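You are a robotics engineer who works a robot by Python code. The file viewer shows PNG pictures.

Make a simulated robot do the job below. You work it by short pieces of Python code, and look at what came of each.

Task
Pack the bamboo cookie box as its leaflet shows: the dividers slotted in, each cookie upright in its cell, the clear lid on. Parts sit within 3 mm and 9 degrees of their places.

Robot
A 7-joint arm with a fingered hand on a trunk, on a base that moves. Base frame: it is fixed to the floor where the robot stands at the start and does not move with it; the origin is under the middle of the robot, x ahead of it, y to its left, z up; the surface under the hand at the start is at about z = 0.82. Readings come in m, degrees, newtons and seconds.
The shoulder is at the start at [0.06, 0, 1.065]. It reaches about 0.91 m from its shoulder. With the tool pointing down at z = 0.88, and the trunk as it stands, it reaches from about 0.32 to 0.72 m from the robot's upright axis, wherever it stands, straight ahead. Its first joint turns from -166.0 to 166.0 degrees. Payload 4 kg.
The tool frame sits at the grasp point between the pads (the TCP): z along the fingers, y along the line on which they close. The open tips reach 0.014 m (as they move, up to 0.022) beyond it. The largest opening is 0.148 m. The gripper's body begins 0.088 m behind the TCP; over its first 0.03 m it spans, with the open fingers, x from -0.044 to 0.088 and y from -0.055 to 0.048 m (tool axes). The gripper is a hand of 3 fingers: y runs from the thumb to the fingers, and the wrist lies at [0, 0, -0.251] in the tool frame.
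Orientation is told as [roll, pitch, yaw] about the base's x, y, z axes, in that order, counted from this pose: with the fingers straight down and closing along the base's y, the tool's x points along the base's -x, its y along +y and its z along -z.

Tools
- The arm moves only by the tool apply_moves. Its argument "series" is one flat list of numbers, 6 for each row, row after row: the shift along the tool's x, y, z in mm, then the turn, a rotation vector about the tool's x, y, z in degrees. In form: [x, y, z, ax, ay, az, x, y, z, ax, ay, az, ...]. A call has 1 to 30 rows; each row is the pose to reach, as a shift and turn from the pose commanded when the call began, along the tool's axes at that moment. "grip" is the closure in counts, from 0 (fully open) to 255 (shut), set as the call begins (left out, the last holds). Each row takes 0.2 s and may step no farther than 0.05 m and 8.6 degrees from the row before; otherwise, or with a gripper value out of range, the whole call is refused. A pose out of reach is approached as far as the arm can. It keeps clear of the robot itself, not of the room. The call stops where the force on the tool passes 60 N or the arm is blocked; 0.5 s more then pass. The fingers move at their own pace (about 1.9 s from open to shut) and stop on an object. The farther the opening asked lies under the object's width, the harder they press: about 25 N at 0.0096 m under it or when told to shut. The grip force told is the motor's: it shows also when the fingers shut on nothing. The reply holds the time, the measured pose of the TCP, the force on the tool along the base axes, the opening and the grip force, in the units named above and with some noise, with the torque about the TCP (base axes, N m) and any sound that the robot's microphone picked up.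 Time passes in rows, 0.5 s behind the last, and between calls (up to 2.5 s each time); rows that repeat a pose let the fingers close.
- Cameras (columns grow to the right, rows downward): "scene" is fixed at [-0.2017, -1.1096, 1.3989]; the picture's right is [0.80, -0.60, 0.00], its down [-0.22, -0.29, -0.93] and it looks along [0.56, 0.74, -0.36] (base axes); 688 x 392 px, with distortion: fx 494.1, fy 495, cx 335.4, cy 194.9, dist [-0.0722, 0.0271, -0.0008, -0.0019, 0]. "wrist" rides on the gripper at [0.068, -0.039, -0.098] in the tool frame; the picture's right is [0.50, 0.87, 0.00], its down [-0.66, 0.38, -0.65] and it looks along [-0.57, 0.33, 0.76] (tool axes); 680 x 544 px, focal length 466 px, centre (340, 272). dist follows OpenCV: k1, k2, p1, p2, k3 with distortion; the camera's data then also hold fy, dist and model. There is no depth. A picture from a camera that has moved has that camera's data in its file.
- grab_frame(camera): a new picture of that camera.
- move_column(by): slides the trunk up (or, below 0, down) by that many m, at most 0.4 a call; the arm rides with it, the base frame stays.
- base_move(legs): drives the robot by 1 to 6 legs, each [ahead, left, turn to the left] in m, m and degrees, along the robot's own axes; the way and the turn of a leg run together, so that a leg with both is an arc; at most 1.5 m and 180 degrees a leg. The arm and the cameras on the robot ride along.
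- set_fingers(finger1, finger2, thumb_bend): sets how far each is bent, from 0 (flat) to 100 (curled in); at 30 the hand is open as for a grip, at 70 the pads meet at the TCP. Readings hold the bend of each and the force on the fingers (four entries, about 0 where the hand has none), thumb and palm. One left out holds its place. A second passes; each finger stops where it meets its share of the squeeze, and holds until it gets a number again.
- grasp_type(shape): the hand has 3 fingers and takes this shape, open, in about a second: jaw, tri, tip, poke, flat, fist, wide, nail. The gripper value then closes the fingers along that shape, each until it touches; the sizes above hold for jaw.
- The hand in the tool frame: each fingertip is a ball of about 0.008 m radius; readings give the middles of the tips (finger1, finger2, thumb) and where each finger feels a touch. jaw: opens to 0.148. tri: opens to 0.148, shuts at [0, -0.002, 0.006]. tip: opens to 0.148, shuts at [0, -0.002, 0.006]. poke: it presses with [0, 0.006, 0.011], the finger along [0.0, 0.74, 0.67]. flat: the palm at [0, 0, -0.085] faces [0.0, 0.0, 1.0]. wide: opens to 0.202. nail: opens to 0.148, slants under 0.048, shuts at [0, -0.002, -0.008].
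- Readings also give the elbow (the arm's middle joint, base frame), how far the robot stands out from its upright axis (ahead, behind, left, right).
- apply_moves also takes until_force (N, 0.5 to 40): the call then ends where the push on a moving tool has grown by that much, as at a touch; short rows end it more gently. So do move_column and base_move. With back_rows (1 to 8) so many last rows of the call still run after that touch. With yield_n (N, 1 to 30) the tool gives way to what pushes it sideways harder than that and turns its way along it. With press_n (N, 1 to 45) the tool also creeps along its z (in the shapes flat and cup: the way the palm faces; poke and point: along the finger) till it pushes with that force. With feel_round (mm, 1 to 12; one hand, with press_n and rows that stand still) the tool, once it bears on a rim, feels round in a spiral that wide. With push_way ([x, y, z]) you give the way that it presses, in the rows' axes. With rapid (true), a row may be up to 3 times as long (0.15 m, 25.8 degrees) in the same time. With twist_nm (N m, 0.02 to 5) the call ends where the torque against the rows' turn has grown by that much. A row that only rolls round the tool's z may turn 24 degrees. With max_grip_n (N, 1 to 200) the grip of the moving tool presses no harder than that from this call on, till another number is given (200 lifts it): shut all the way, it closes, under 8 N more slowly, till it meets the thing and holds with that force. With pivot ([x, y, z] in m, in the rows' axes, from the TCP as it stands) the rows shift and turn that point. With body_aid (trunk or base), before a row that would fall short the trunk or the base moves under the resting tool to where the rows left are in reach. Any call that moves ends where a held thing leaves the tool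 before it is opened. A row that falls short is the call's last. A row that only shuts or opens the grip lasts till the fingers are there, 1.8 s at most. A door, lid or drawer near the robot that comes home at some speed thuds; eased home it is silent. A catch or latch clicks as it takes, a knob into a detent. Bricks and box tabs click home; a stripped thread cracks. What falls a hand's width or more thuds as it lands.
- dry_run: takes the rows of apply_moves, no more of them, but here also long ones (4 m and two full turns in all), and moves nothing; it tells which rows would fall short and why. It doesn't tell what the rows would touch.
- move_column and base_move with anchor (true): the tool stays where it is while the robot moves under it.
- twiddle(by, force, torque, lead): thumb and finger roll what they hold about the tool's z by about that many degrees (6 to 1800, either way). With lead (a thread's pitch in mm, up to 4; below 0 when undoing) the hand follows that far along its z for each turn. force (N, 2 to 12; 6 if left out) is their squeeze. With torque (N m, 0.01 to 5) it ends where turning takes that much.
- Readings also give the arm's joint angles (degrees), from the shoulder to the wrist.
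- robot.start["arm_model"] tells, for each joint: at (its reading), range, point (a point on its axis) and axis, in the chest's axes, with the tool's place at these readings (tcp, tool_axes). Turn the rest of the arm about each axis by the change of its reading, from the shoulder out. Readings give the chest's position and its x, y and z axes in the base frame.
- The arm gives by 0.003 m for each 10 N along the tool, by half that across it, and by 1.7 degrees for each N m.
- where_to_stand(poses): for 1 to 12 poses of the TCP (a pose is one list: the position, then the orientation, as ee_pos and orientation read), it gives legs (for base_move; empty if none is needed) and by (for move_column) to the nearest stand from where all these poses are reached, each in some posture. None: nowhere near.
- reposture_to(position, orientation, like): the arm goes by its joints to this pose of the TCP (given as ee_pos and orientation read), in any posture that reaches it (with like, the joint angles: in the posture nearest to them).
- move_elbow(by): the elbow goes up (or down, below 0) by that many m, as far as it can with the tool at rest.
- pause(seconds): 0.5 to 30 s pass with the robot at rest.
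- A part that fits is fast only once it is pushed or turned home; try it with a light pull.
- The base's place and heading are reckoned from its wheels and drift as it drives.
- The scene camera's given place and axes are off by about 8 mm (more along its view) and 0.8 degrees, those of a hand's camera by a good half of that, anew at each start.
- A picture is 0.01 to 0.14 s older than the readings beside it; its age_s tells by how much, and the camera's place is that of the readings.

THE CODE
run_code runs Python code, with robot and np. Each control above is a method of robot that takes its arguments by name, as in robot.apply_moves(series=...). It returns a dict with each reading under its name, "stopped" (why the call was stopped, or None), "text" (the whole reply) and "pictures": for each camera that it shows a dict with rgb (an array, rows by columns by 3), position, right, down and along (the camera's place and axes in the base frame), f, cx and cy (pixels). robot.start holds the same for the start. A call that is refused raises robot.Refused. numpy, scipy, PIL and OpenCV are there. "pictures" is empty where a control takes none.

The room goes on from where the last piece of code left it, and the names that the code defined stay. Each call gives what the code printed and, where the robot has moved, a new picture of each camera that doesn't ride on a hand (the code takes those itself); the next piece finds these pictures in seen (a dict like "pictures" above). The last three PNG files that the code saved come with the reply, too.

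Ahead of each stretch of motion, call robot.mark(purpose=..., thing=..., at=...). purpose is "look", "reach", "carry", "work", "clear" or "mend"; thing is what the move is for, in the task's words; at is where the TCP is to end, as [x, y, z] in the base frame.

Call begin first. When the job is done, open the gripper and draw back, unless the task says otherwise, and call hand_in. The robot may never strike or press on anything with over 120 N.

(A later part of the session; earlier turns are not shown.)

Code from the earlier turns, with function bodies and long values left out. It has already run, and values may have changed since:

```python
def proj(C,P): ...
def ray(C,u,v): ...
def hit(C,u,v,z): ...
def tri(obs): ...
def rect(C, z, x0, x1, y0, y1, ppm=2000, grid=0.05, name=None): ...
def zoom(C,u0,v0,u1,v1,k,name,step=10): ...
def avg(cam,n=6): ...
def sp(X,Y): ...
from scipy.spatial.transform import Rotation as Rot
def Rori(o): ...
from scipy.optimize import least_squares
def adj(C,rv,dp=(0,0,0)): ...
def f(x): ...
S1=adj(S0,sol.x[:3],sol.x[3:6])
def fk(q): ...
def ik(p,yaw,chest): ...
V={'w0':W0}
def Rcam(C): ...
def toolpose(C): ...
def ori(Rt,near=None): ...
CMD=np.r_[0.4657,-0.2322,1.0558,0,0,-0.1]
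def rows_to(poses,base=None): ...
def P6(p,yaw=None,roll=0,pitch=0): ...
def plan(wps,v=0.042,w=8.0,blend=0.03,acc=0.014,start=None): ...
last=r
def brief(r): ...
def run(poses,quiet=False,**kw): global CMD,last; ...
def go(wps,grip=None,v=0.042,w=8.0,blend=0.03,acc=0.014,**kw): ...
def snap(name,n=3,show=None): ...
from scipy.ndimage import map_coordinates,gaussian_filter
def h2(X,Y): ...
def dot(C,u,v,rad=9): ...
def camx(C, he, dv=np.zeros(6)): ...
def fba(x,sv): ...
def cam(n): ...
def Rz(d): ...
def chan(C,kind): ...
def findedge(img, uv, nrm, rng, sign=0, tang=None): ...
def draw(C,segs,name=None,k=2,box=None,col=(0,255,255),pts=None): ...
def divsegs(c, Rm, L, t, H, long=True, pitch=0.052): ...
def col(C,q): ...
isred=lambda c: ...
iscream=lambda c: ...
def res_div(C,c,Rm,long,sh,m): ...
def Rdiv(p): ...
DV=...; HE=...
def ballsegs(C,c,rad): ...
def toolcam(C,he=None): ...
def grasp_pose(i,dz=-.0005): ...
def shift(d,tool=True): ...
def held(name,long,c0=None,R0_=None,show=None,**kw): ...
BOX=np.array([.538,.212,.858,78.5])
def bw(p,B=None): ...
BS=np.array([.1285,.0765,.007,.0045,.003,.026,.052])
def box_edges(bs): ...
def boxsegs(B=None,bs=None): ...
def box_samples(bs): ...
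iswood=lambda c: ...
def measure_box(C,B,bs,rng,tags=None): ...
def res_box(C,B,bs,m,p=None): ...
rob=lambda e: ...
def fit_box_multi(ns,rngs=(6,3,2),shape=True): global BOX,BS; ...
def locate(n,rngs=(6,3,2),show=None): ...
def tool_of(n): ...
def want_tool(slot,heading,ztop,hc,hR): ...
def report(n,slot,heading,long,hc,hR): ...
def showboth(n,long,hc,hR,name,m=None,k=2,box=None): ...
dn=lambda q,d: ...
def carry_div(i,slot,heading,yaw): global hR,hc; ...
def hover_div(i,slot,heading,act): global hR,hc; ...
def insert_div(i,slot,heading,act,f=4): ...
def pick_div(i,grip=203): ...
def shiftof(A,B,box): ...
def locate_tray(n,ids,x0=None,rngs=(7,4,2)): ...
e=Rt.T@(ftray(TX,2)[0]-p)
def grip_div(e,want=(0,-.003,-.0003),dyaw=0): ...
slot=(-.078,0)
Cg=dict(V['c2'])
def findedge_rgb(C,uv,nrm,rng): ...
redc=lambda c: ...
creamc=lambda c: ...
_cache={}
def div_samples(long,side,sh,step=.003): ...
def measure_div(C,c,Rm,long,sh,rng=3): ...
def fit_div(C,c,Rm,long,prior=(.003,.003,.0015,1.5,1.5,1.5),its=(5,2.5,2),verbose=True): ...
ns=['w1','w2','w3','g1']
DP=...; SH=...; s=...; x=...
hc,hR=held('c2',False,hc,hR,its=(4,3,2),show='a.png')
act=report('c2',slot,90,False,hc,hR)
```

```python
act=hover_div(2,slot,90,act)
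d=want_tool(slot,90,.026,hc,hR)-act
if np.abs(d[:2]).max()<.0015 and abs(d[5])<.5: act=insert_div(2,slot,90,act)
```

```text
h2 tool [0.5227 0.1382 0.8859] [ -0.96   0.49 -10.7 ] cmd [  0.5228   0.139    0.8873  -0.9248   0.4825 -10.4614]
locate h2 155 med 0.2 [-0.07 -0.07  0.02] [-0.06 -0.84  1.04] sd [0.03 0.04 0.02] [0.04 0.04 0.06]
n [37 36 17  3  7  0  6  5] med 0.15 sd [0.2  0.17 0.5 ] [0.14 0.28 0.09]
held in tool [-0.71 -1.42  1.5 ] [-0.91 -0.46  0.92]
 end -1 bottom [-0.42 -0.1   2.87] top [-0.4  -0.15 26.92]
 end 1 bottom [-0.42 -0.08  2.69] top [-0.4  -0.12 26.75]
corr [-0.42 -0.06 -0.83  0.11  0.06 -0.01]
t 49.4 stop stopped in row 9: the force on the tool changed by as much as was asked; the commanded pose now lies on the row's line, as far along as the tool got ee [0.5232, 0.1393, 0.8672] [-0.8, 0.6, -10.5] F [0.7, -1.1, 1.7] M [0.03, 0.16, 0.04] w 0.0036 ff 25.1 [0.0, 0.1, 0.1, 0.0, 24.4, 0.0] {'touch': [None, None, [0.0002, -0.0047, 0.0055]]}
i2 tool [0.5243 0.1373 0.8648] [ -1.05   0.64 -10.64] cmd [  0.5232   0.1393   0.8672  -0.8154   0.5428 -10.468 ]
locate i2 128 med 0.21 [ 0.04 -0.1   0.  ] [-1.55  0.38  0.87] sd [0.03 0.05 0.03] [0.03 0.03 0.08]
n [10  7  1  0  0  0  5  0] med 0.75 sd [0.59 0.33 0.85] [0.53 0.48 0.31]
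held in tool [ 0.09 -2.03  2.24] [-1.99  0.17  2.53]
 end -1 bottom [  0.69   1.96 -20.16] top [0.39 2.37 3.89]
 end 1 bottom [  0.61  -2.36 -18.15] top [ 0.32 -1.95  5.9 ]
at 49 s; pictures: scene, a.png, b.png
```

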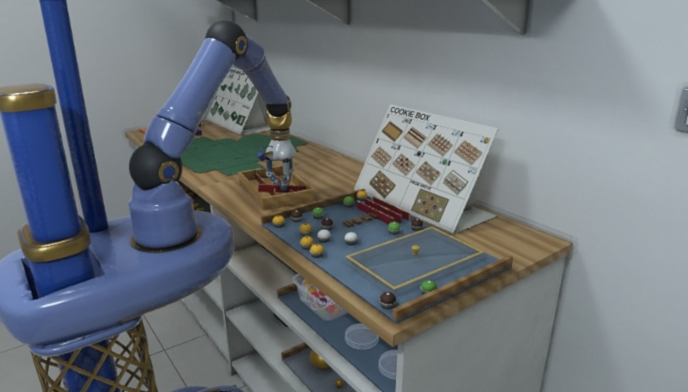

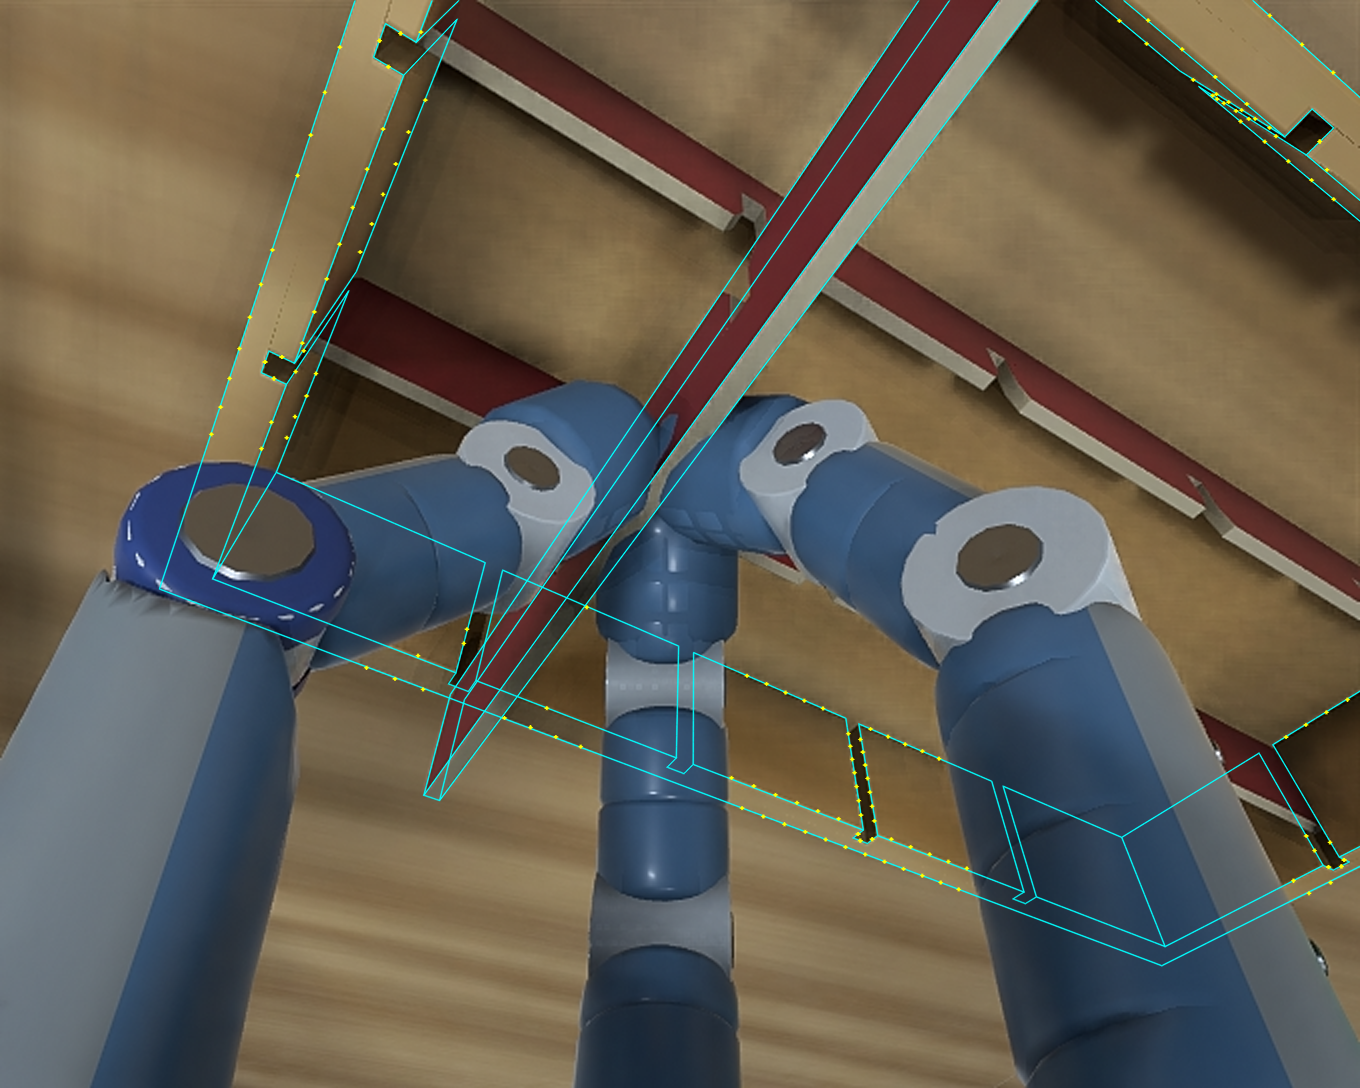

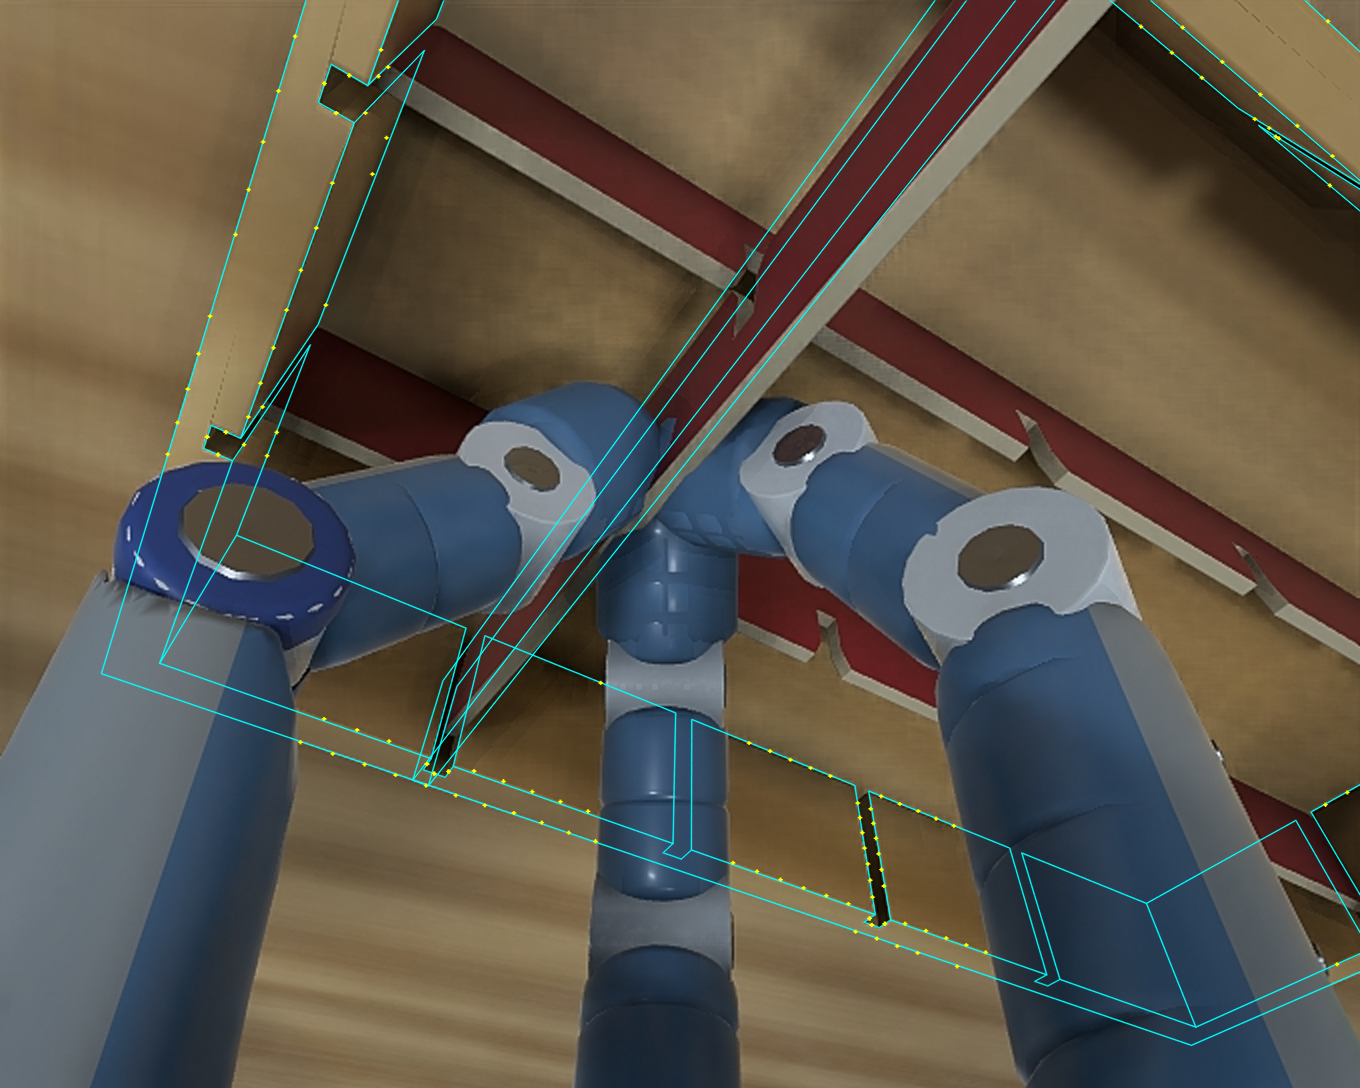

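```python
V['i2']['rgb']=avg('wrist',8)['rgb']
best=[]
for pit in (6,9,12,15):
    Rm0=Rot.from_euler('y',pit,degrees=True).as_matrix()@hR;piv=np.array([0,-.002,.005])
    c0=piv+Rot.from_euler('y',pit,degrees=True).as_matrix()@(hc-piv)
    c,Rm,m=fit_div(toolcam(V['i2']),c0,Rm0,False,prior=(.002,.002,.002,3,4,2),its=(10,6,3,2));best.append((len(m['idx']),c,Rm))
    print(pit,(c*1000).round(2),Rot.from_matrix(Rm@np.diag([1,-1,-1])).as_rotvec(degrees=True).round(2))
_,c2,R2=max(best,key=lambda t:t[0]);act=report('i2',slot,90,False,c2,R2)
showboth('i2',False,c2,R2,'a.png')
Sn=avg('scene',10);zoom(Sn,235,150,325,215,14,'b.png')
```

```text
n [37 38 11  3  7  0  6  3] med 0.07 sd [0.26 0.18 0.47] [0.16 0.21 0.08]
6 [-2.2  -1.39  0.98] [-0.42 10.55  0.54]
n [37 38 11  3  7  0  6  3] med 0.08 sd [0.29 0.18 0.45] [0.16 0.21 0.08]
9 [-2.2  -1.4   0.97] [-0.43 10.55  0.54]
n [37 38 11  3  7  0  6  3] med 0.07 sd [0.31 0.19 0.44] [0.16 0.21 0.08]
12 [-2.19 -1.4   0.95] [-0.43 10.56  0.54]
n [37 38 11  3  7  0  6  3] med 0.07 sd [0.33 0.19 0.42] [0.16 0.21 0.09]
15 [-2.19 -1.41  0.94] [-0.44 10.56  0.54]
 end -1 bottom [  4.17  -0.56 -32.76] top [-0.45 -0.85 -9.16]
 end 1 bottom [ 1.21  0.17 -2.21] top [-3.42 -0.12 21.39]
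at 49 s; pictures: a.png, b.png
```

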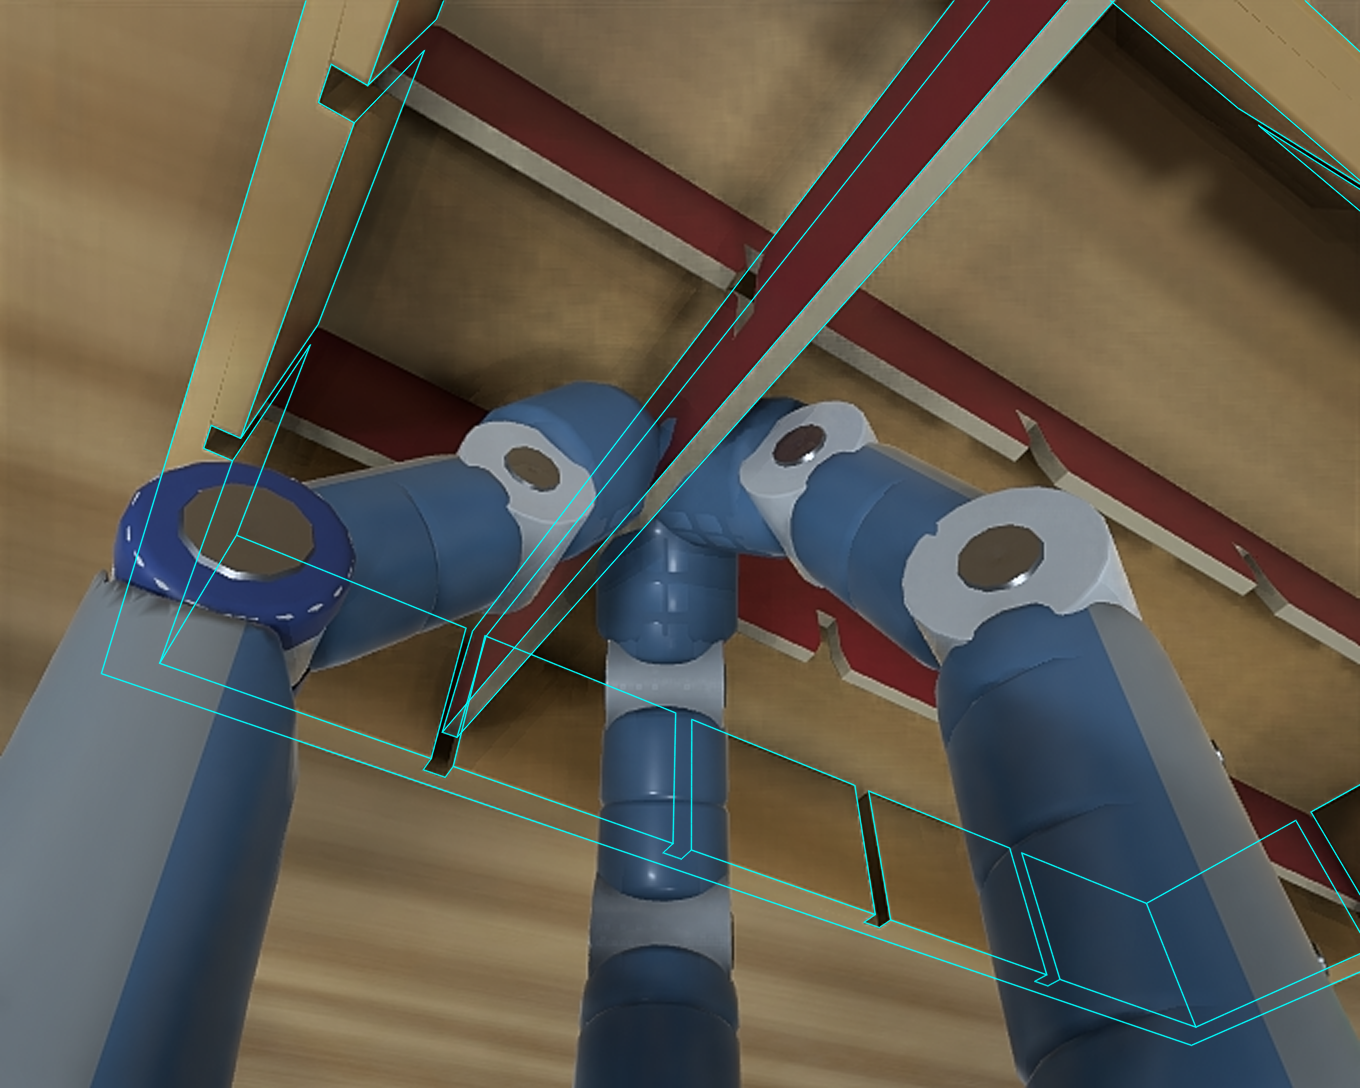

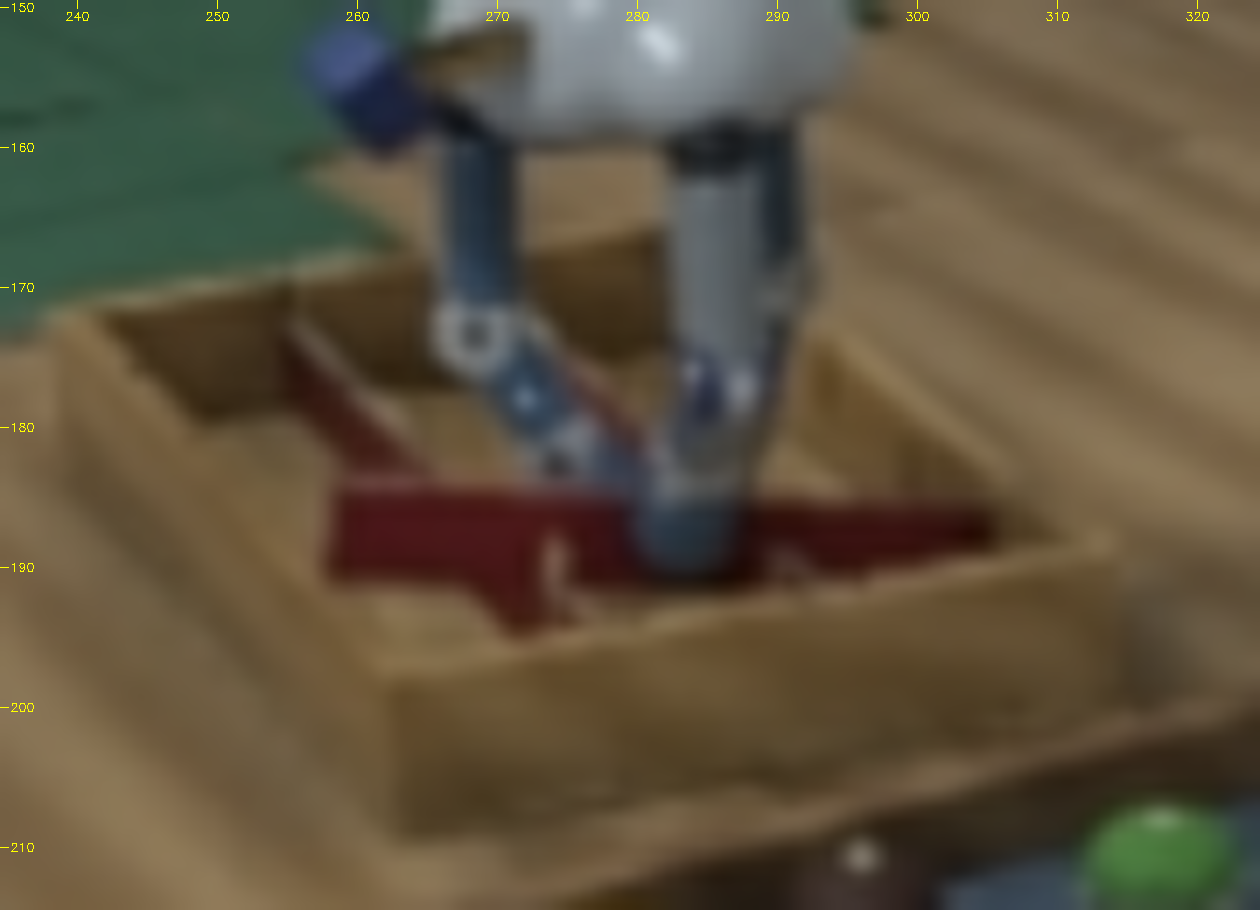

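```python
EB=np.zeros(8)
def res_div(C,c,Rm,long,sh,m,eb=None):
    p=div_samples(long,m['side'],sh)[0][m['idx']]
    return ((proj(C,c+p@Rm.T)-m['q'])*m['n']).sum(1)-(EB if eb is None else eb)[m['ty']]
ns=['w1','w2','w3','g1','p1','p2'];ids={'w1':range(6),'w2':range(6),'w3':range(6),'g1':range(6),'p1':range(1,6),'p2':range(2,6)}
o_=np.array([.62,-.157,0])
def dpose(dp,tx): return Rz(tx[2])@(dp[:3]-o_)+o_+[tx[0],tx[1],0],Rz(tx[2])@Rdiv(dp)
TXs={n:np.zeros(3) for n in ns};TXs['p1']=np.array([.0014,-.0002,-.12]);TXs['p2']=np.array([.003,-.0005,-.38])
for n in ns:DV.setdefault(n,np.zeros(6))
DV['p1']=np.array([0,0,0,0,0,.001])
for rng in (6,3,2):
    M={(n,i):measure_div(cam(n),*dpose(DP[i],TXs[n]),i<2,SH,rng if n in('p1','p2') else 2) for n in ns for i in ids[n]}
    def fj(x):
        he=x[:6];dv=x[6:42].reshape(-1,6);sh=x[42:50];dp=x[50:80].reshape(6,5);eb=x[80:88];tx={n:np.zeros(3) for n in ns};tx['p1']=x[88:91];tx['p2']=x[91:94]
        Cs={n:camx(V[n],he,dv[i]) for i,n in enumerate(ns)}
        r=[rob(res_div(Cs[n],*dpose(dp[i],tx[n]),i<2,sh,m,eb)/.3) for (n,i),m in M.items()]
        r+=[(he-HE)[:3]/np.radians(.03),(he-HE)[3:]/.0001,dp[:,4]/.3,(sh-SH)/.001,[(sh[4]-.052)/.00001],eb/.2,(dp[:,2]-dp[:,2].mean())/.00003]
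        for i,n in enumerate(ns): r+=[dv[i,:3]/np.radians(.07),dv[i,3:]/.0006]
        return np.concatenate(r)
    x0=np.r_[HE,np.ravel([DV[n] for n in ns]),SH,DP.ravel(),EB,TXs['p1'],TXs['p2']];xs=np.full(len(x0),.001);xs[50:80]=np.tile([.001,.001,.001,.1,.5],6);xs[80:88]=.1;xs[[90,93]]=.1
    s=least_squares(fj,x0,x_scale=xs,max_nfev=8);x=s.x;SH=x[42:50];DP=x[50:80].reshape(6,5);EB=x[80:88];TXs['p1']=x[88:91];TXs['p2']=x[91:94]
    for i,n in enumerate(ns):DV[n]=x[6+6*i:12+6*i]
print(s.cost,len(s.fun),(SH*1000).round(3),EB.round(2),TXs['p1'],TXs['p2']);print(DP.round(4))
for n in ns:print(n,np.degrees(DV[n][:3]).round(2),(DV[n][3:]*1000).round(2))
c3,R3=held('i2',False,c2,R2,its=(3,2),prior=(.003,.003,.003,3,4,2));report('i2',slot,90,False,c3,R3)
c4,R4=held('h2',False,hc,hR,its=(3,2),prior=(.003,.003,.003,3,4,2));report('h2',slot,90,False,c4,R4)
# chamfer of a short divider, from picture p2
Cc=cam('p2');c,Rm=dpose(DP[3],TXs['p2'])
for X,Y in [(1178,16),(1150,29),(1254,57)]:
    d=ray(Cc,*h2(X,Y));o=Rm.T@(Cc['position']-c);d=Rm.T@d;print((o+d*(np.sign(o[1])*.0015-o[1])/d[1])*1000)
```

```text
585.2977815147242 4374 [262.664 158.733   2.971  24.049  52.      8.152   4.393  11.954] [ 0.33 -0.13 -0.    0.15  0.07  0.16  0.24 -0.07] [ 0.001445   -0.00014706 -0.02952411] [ 0.0029309  -0.00057644 -0.41195266]
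[[ 0.548  -0.1552  0.8517 88.7325  0.0644]
 [ 0.5779 -0.1558  0.8517 88.7306 -0.013 ]
 [ 0.611  -0.1566  0.8517 88.7256  0.0134]
 [ 0.6409 -0.1572  0.8517 88.7145 -0.0544]
 [ 0.6709 -0.1578  0.8517 88.7528 -0.0161]
 [ 0.7009 -0.1586  0.8517 88.7103 -0.0852]]
w1 [-0.02  0.02 -0.  ] [-0.26  0.14  0.18]
w2 [-0.06 -0.04  0.05] [-0.6  -0.59 -0.62]
w3 [ 0.02 -0.08  0.  ] [ 0.58  0.43 -0.14]
g1 [-0.04  0.03 -0.04] [0.3  0.01 0.25]
p1 [-0.13  0.04 -0.  ] [ 0.02 -0.01  0.83]
p2 [ 0.1  -0.12 -0.  ] [ 0.02 -0.   -0.49]
n [36 38 11  3  7  0  6  3] med 0.07 sd [0.32 0.2  0.47] [0.17 0.22 0.09]
held in tool [-2.11 -1.48  0.6 ] [-0.33 10.72  0.45]
 end -1 bottom [  4.38  -0.55 -32.59] top [-0.32 -0.88 -9.01]
 end 1 bottom [ 1.32  0.42 -1.58] top [-3.38  0.08 22.  ]
n [37 35 17  3  7  0  6  5] med 0.16 sd [0.21 0.19 0.53] [0.14 0.3  0.1 ]
held in tool [-0.76 -1.41  1.35] [-0.71 -0.34  0.87]
 end -1 bottom [-0.43 -0.09  2.84] top [-0.45 -0.22 26.89]
 end 1 bottom [-0.43  0.07  3.01] top [-0.45 -0.06 27.06]
[ 79.36996269   1.5        -19.77185645]
[ 76.78128094   1.5        -23.52505545]
[79.42275218  1.5         0.43239994]
at 49 s; pictures: none, as the robot has not moved
```

```python
Sn=avg('scene',24)
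Sx=dict(S1);Sx['rgb']=Sn['rgb']
# align the scene camera on the box rim (image shift only)
def scene_align(Sx):
    p,d,t=box_samples(BS);k=np.isin(t,('out','in'));p=p[k];d=d[k];sh=np.zeros(2)
    for rng in (2,1.5,1.5):
        uv=proj(Sx,bw(p))+sh;tg=proj(Sx,bw(p+d*1e-4))+sh-uv;tg/=np.linalg.norm(tg,axis=1)[:,None];n=np.stack([-tg[:,1],tg[:,0]],1)
        off,st=findedge(chan(Sx,'L'),uv,n,rng);ok=st>9
        s=least_squares(lambda x:rob((n[ok]@x-off[ok])/.3),np.zeros(2));sh+=s.x
    print(sh,ok.sum());D=dict(Sx);D['cx']+=sh[0];D['cy']+=sh[1];return D
Sx=scene_align(Sx)
p,Rt=tool_of('i2')
draw(Sx,[sg for sg,e in zip(boxsegs(),box_edges(BS)) if e[2] in('out','in','gb','gs')]+divsegs(p+Rt@c3,Rt@R3,SH[1],SH[2],SH[3]),'a.png',18,(235,160,320,215))
zoom(Sx,245,175,285,203,30,'b.png',5)
r=robot.grab_frame(camera='scene');print(last['force'],last['moment'])
```

```text
[2.25789045 0.79424822] 132
[0.7, -1.1, 1.7] [0.03, 0.16, 0.04]
at 49 s; pictures: a.png, b.png
```

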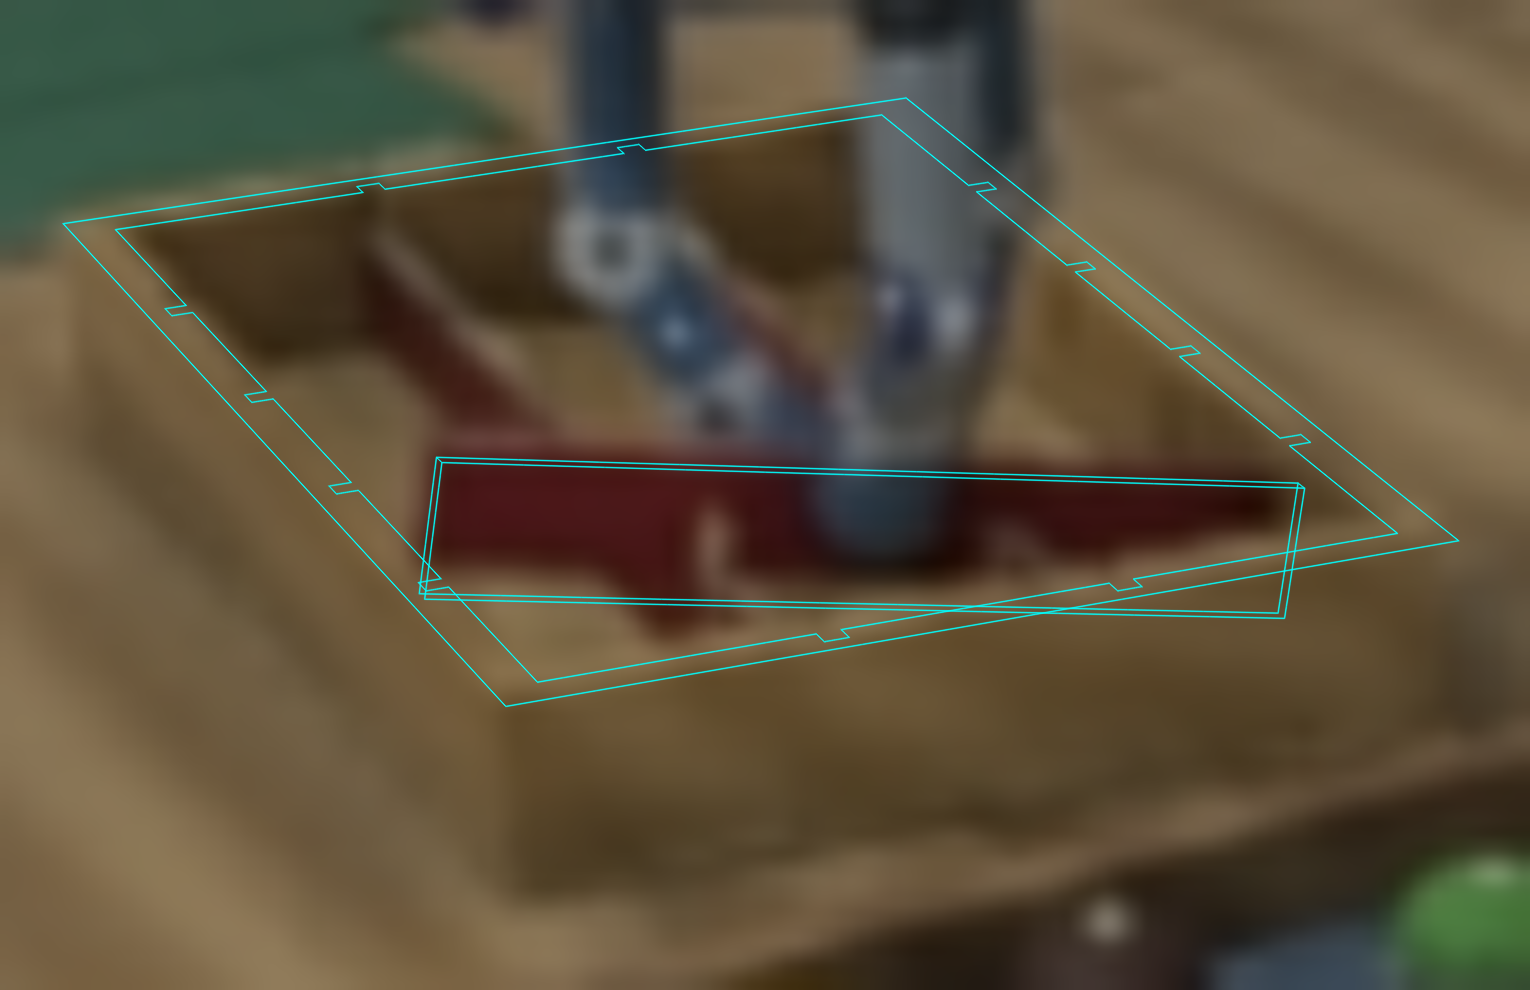

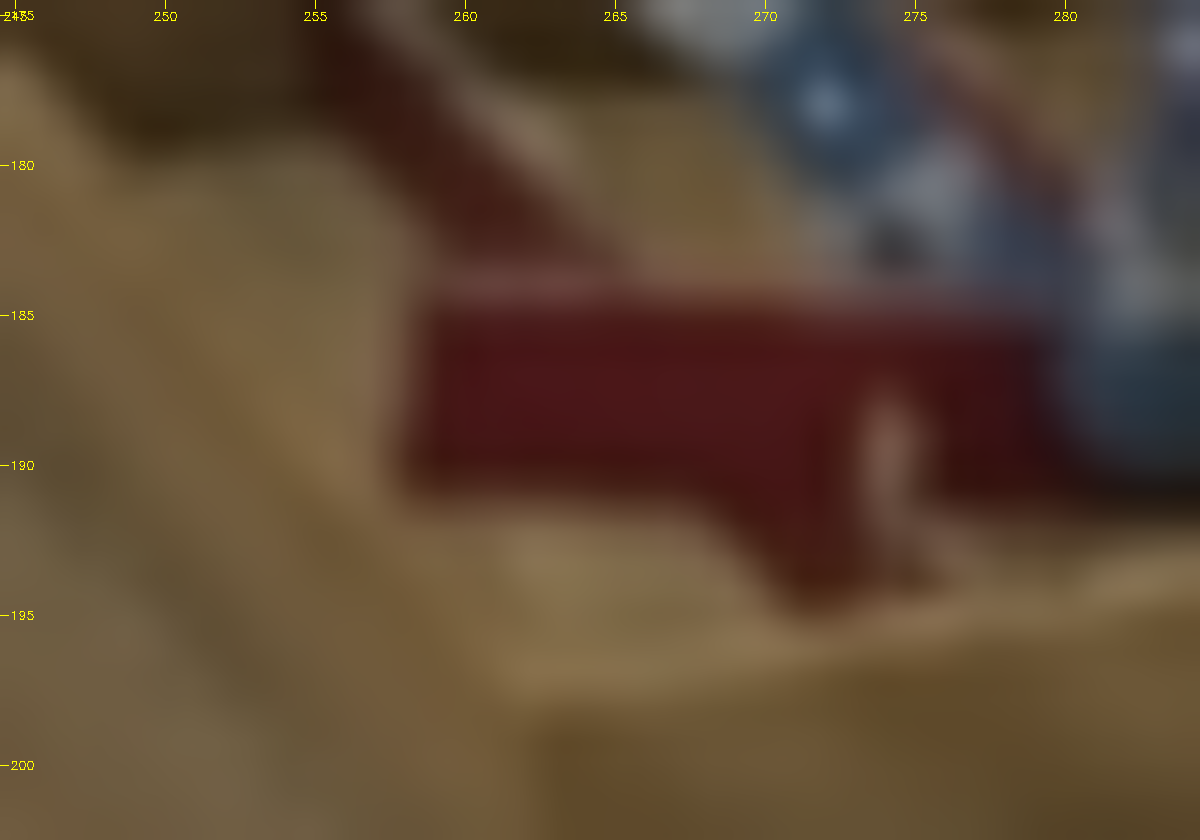

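```python
CMD[:3]=[.5224,.1389,.8662]
def rel(q,Rw=np.eye(3),dp=(0,0,0)):
    return np.r_[q[:3]+np.array(dp),ori(Rw@Rori(q[3:]),q[5])]
Rd=Rz(BOX[3]+90)
robot.mark(purpose='mend',thing='first short divider',at=[.5224,.1389,.866])
qa=rel(CMD,np.eye(3),(0,0,.0035))
qb=rel(CMD,Rz(-.55),Rd@np.array([0,-.00015,.004]))
ps=[qa,qb]+[rel(qb,Rot.from_rotvec(Rd[:,1]*np.radians(a)).as_matrix(),(0,0,-d)) for a,d in ((.7,.0005),(1.5,.001),(2.5,.002),(3.5,.003))]
r=run(ps,until_force=4)
def look_div(n,c,Rm,long=False):
    snap(n,5);m=locate(n);c,Rm=held(n,long,c,Rm,its=(10,6,3,2),prior=(.003,.003,.003,3,4,2));a=report(n,slot,90,long,c,Rm);showboth(n,long,c,Rm,'a.png');return c,Rm,a
c5,R5,act=look_div('m1',c3,R3)
```

```text
t 50.8 stop None ee [0.522, 0.1377, 0.8678] [-1.0, -2.5, -10.9] F [0.5, -0.7, 1.6] M [0.03, 0.14, 0.01] w 0.0036 ff 24.4 [0.1, 0.0, 0.0, 0.0, 24.7, 0.0] {'touch': [None, None, [0.0001, -0.0036, 0.0049]]}
m1 tool [0.5239 0.1359 0.8688] [ -0.98  -2.46 -11.03] cmd [  0.5224   0.139    0.8672  -0.8511  -2.957  -11.0172]
locate m1 127 med 0.2 [ 0.04 -0.01  0.05] [-1.55  1.03 -1.18] sd [0.03 0.05 0.03] [0.03 0.03 0.08]
n [37 37 10  3  1  0  6  3] med 0.07 sd [0.32 0.2  0.47] [0.18 0.23 0.09]
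held in tool [-2.12 -1.62  0.33] [-0.45 12.48  0.37]
 end -1 bottom [  3.8    0.64 -28.75] top [-0.38  0.41 -5.07]
 end 1 bottom [ 1.38  0.89 -1.13] top [-2.8   0.67 22.55]
at 51 s; pictures: scene, a.png
```

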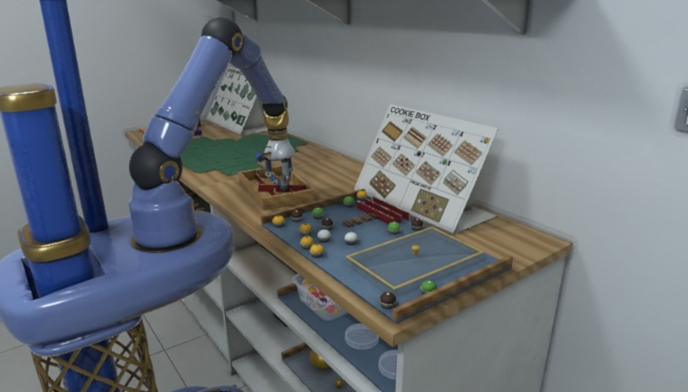

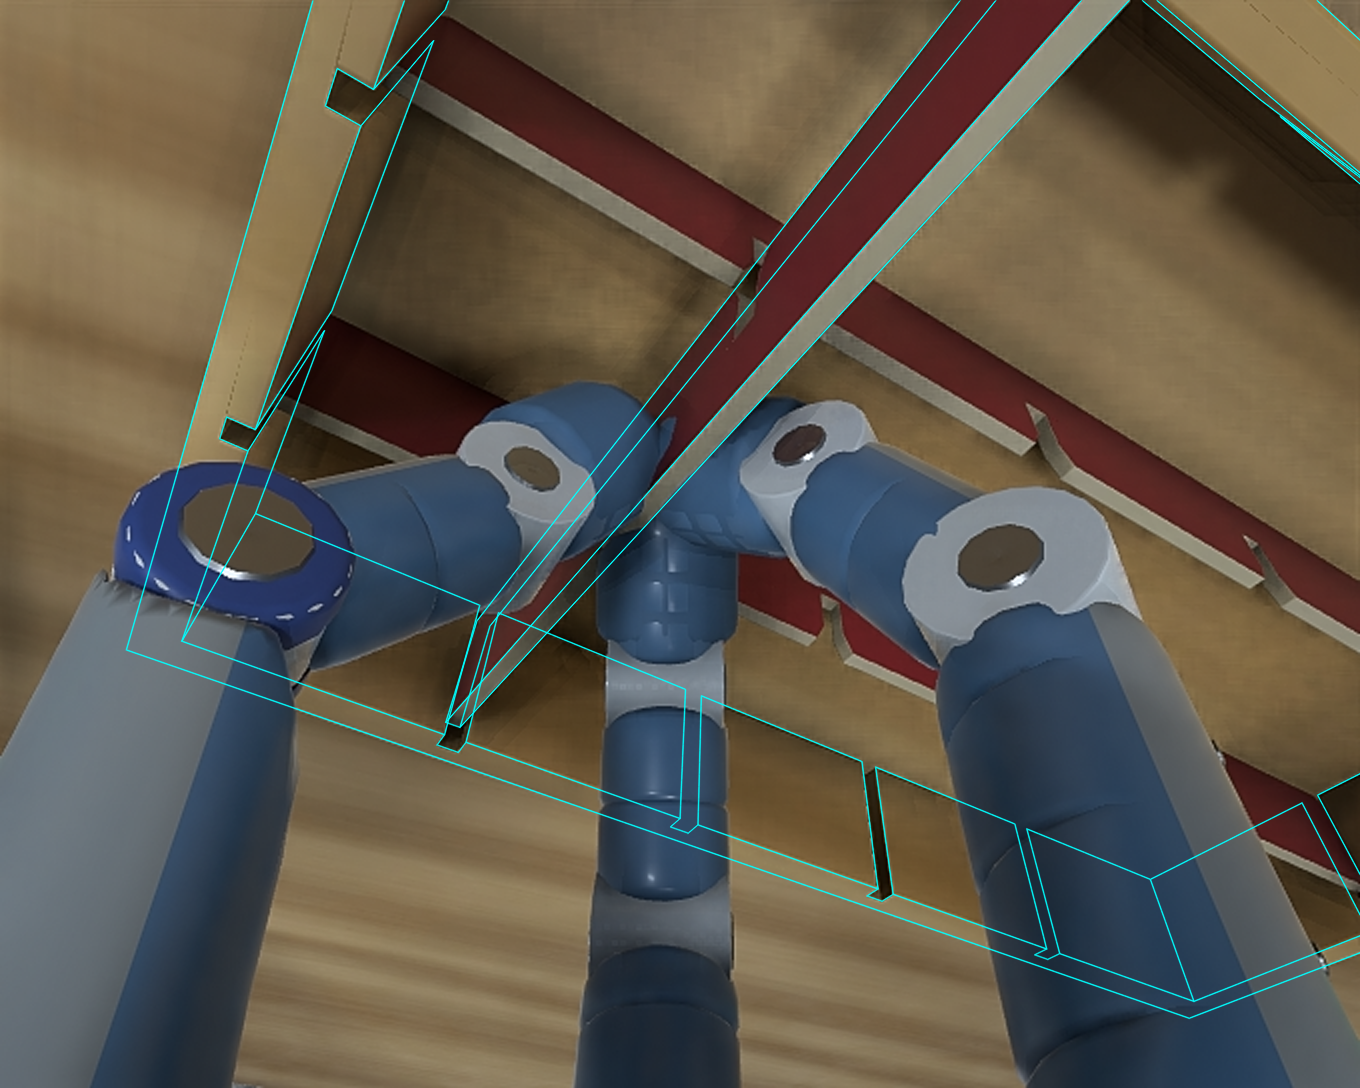

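```python
qb=rel(CMD,Rz(-.35),Rd@np.array([0,-.0011,.003]))
ps=[rel(CMD,np.eye(3),(0,0,.0025)),qb,qb]+[dn(qb,d) for d in (.0015,.003,.0045,.0055)]
r=run(ps,until_force=4)
c5,R5,act=look_div('m2',c5,R5)
```

```text
t 52.4 stop None ee [0.5231, 0.139, 0.8665] [-0.7, -2.9, -11.4] F [1.8, -1.0, 3.3] M [-0.01, 0.13, 0.03] w 0.0036 ff 25.3 [0.0, 0.1, 0.0, 0.0, 25.5, 0.0] {'touch': [None, None, [0.0005, -0.0043, 0.0051]]}
m2 tool [0.5231 0.1387 0.8662] [ -0.85  -2.92 -11.45] cmd [  0.5227   0.1401   0.8647  -0.8511  -2.957  -11.3672]
locate m2 123 med 0.22 [ 0.02 -0.11 -0.04] [-0.57 -0.78 -0.75] sd [0.03 0.05 0.03] [0.04 0.04 0.09]
n [39 39 10  3  7  0  6  3] med 0.08 sd [0.33 0.19 0.43] [0.17 0.19 0.08]
held in tool [-2.58 -1.57  0.6 ] [-0.01 14.5  -0.44]
 end -1 bottom [  4.28  -0.63 -32.94] top [-0.51 -0.98 -9.37]
 end 1 bottom [ 1.1   0.32 -1.36] top [-3.68 -0.04 22.2 ]
at 52 s; pictures: scene, a.png
```

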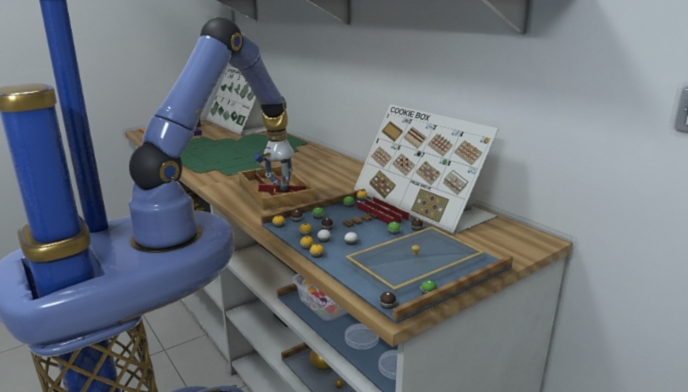

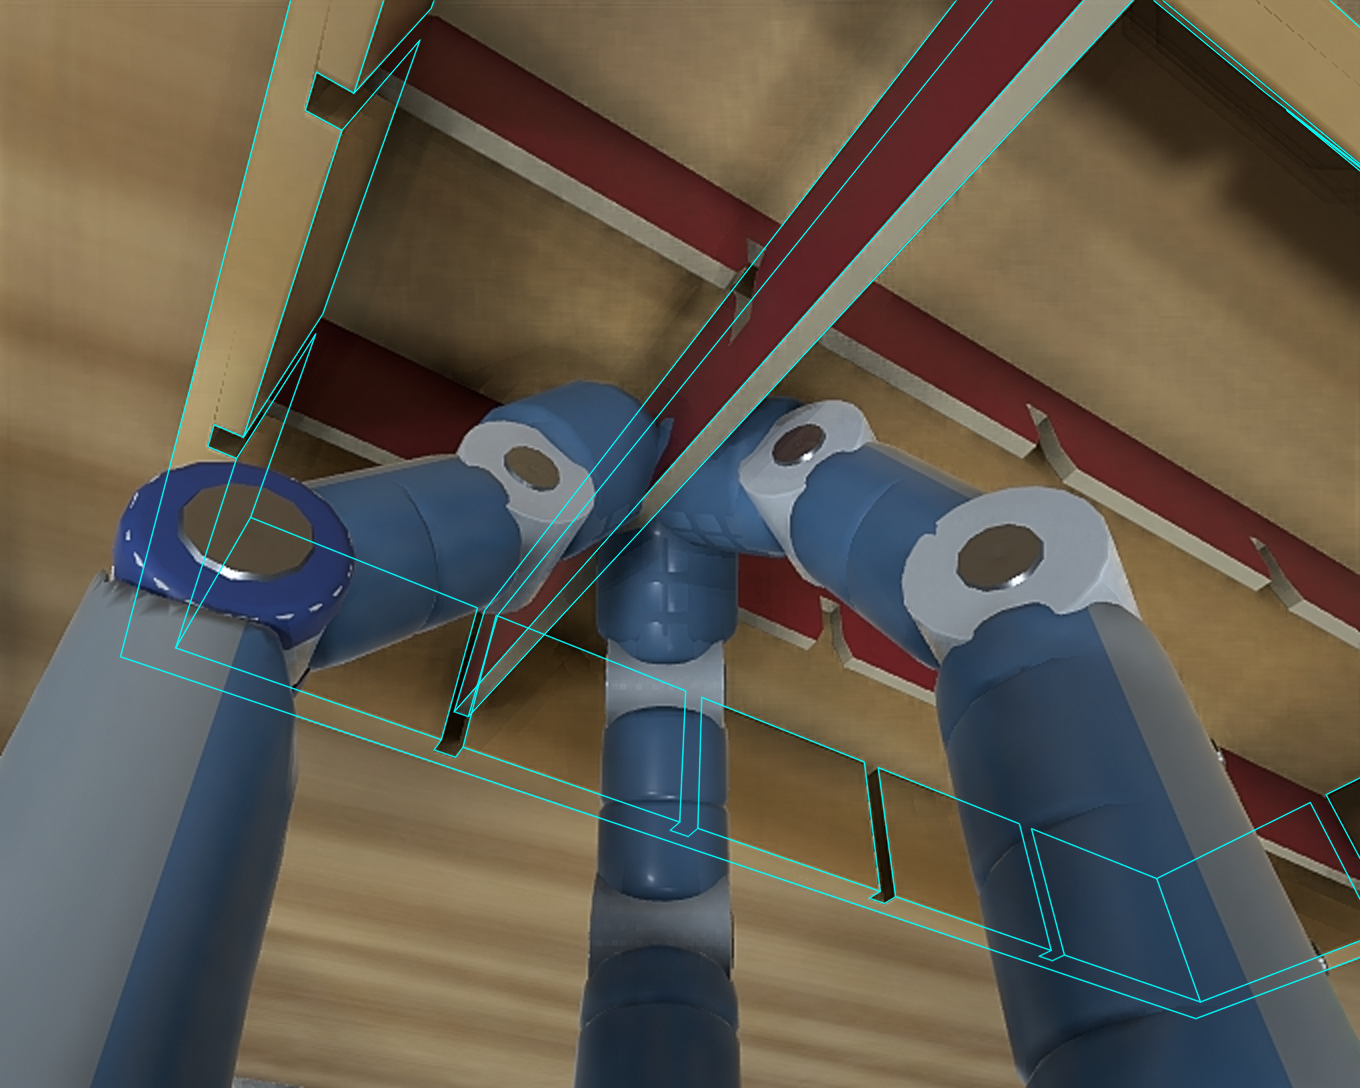

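```python
V['m2']['rgb']=avg('wrist',12)['rgb']
Sn=avg('scene',40);Sx=dict(S1);Sx['rgb']=Sn['rgb'];Sx['cx']+=2.3;Sx['cy']+=.1
def line_offsets(C,a,b,n=24,rng=2,ch='G',sign=0):
    Pw=np.linspace(a,b,n);uv=proj(C,Pw);tg=uv[-1]-uv[0];tg/=np.linalg.norm(tg);nn=np.array([-tg[1],tg[0]]);nn*=np.sign(nn[1])
    off,st=findedge(chan(C,ch),uv,np.tile(nn,(n,1)),rng,np.full(n,sign) if sign else 0);return off,st
p,Rt=tool_of('m2');cw,Rw=p+Rt@c5,Rt@R5
for nm,z,sg in(('top',0,-1),('bot',-.024,1)):
    off,st=line_offsets(Sx,cw+Rw@[.075,.0015,z],cw+Rw@[-.072,.0015,z],25,2,'G',sg);print(nm,off.round(1),st.round(0))
off,st=line_offsets(Sx,bw([-.1365,.08,0]),bw([-.1365,-.08,0]),25,2,'L',-1);print('rim',off.round(1),st.round(0))
off,st=line_offsets(Sx,bw([.1285,.07,0]),bw([.1285,-.07,0]),25,2,'L',-1);print('far rim',off.round(1),st.round(0))
Ct=toolcam(V['m2']);m=measure_div(Ct,c5,R5,False,SH,2);Rd=Rz(BOX[3]+90);o=bw([slot[0],slot[1],0])
for zt in (None,-2.5,-.5,.8):
    f=lambda x:(c5+R5@x[:3],R5@Rot.from_rotvec(x[3:]).as_matrix())
    def near(x):c,Rm=f(x);return Rd.T@(p+Rt@(c+Rm@[SH[1]/2,0,-SH[3]])-o)*1000
    s=least_squares(lambda x:np.r_[rob(res_div(Ct,*f(x),False,SH,m)/.3),0 if zt is None else (near(x)[2]-zt)/.02],np.zeros(6),x_scale=.001)
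    print(zt,round(s.cost,1));report('m2',slot,90,False,*f(s.x));e=res_div(Ct,*f(s.x),False,SH,m);print([round(e[m['ty']==t].mean(),2) for t in np.unique(m['ty'])])
Cg=dict(V['m2']);Cg['rgb']=(255*(V['m2']['rgb']/255.)**.7).astype(np.uint8)
zoom(Cg,340,90,440,190,12,'a.png');zoom(Cg,205,270,305,390,11,'b.png')
```

```text
top [ 0.4  0.3  0.1 -0.1 -0.2 -0.1 -0.   0.  -0.   0.1  0.2  0.5  0.4  0.1  0.  -0.1 -0.2 -0.1 -0.   0.  -0.  -0.  -0.  -0.2 -0.5] [30. 33. 34. 41. 46. 46. 36.  0. 29. 33. 26. 22. 22. 22. 25. 38. 52. 54. 49. 41. 33. 29. 29. 31. 29.]
bot [-0.8 -0.8 -0.7 -0.7 -0.4  0.5  0.   0.   2.  -0.8 -0.5 -0.2 -0.2 -0.4 -0.6 -0.9 -1.1 -1.4 -1.8 -1.9  0.   0.   0.   0.   0.3] [41. 50. 53. 50. 46. 33.  0.  0. 29. 33. 37. 40. 52. 62. 63. 57. 49. 36. 44. 52.  0.  0.  0.  0.  2.]
rim [0.2 0.4 0.3 0.4 0.5 0.5 0.5 0.7 0.4 0.3 0.3 0.3 0.5 0.7 0.8 1.  0.9 0.5 0.4 0.4 0.4 0.5 0.6 0.4 0. ] [22. 18. 17. 18. 16. 17. 16. 13. 17. 25. 21. 19. 18. 12. 12. 11. 10. 12. 15. 17. 18. 16. 15. 15.  9.]
far rim [ 0.6  0.8  0.8  0.6  0.6  0.6  0.6  0.5  0.5  0.6  0.6  0.6  0.7  0.  -1.6  0.   0.6  0.6  0.7  0.7  0.7  0.5  0.4  0.3  0.1] [30. 41. 36. 34. 38. 35. 32. 32. 35. 35. 30. 23. 16.  0.  4. -1.  2. 14. 26. 30. 29. 31. 30. 20.  8.]
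None 16.9
 end -1 bottom [  4.24  -0.63 -32.97] top [-0.54 -1.   -9.4 ]
 end 1 bottom [ 1.07  0.3  -1.42] top [-3.7  -0.06 22.14]
[np.float64(-0.01), np.float64(0.04), np.float64(0.01), np.float64(-0.13), np.float64(0.16), np.float64(-0.29), np.float64(-0.26)]
-2.5 17.9
 end -1 bottom [  3.73  -0.66 -33.3 ] top [-0.93 -1.11 -9.71]
 end 1 bottom [ 0.71 -0.02 -2.5 ] top [-3.95 -0.47 21.09]
[np.float64(0.02), np.float64(0.12), np.float64(0.02), np.float64(-0.08), np.float64(0.1), np.float64(-0.3), np.float64(-0.23)]
-0.5 17.6
 end -1 bottom [  4.68  -0.61 -32.68] top [-0.19 -0.9  -9.13]
 end 1 bottom [ 1.38  0.58 -0.5 ] top [-3.49  0.29 23.05]
[np.float64(-0.05), np.float64(-0.03), np.float64(-0.01), np.float64(-0.18), np.float64(0.21), np.float64(-0.28), np.float64(-0.28)]
0.8 21.4
 end -1 bottom [  5.3   -0.59 -32.29] top [ 0.29 -0.77 -8.76]
 end 1 bottom [1.81 0.97 0.8 ] top [-3.2   0.79 24.32]
[np.float64(-0.1), np.float64(-0.12), np.float64(-0.02), np.float64(-0.22), np.float64(0.29), np.float64(-0.26), np.float64(-0.31)]
at 52 s; pictures: a.png, b.png
```

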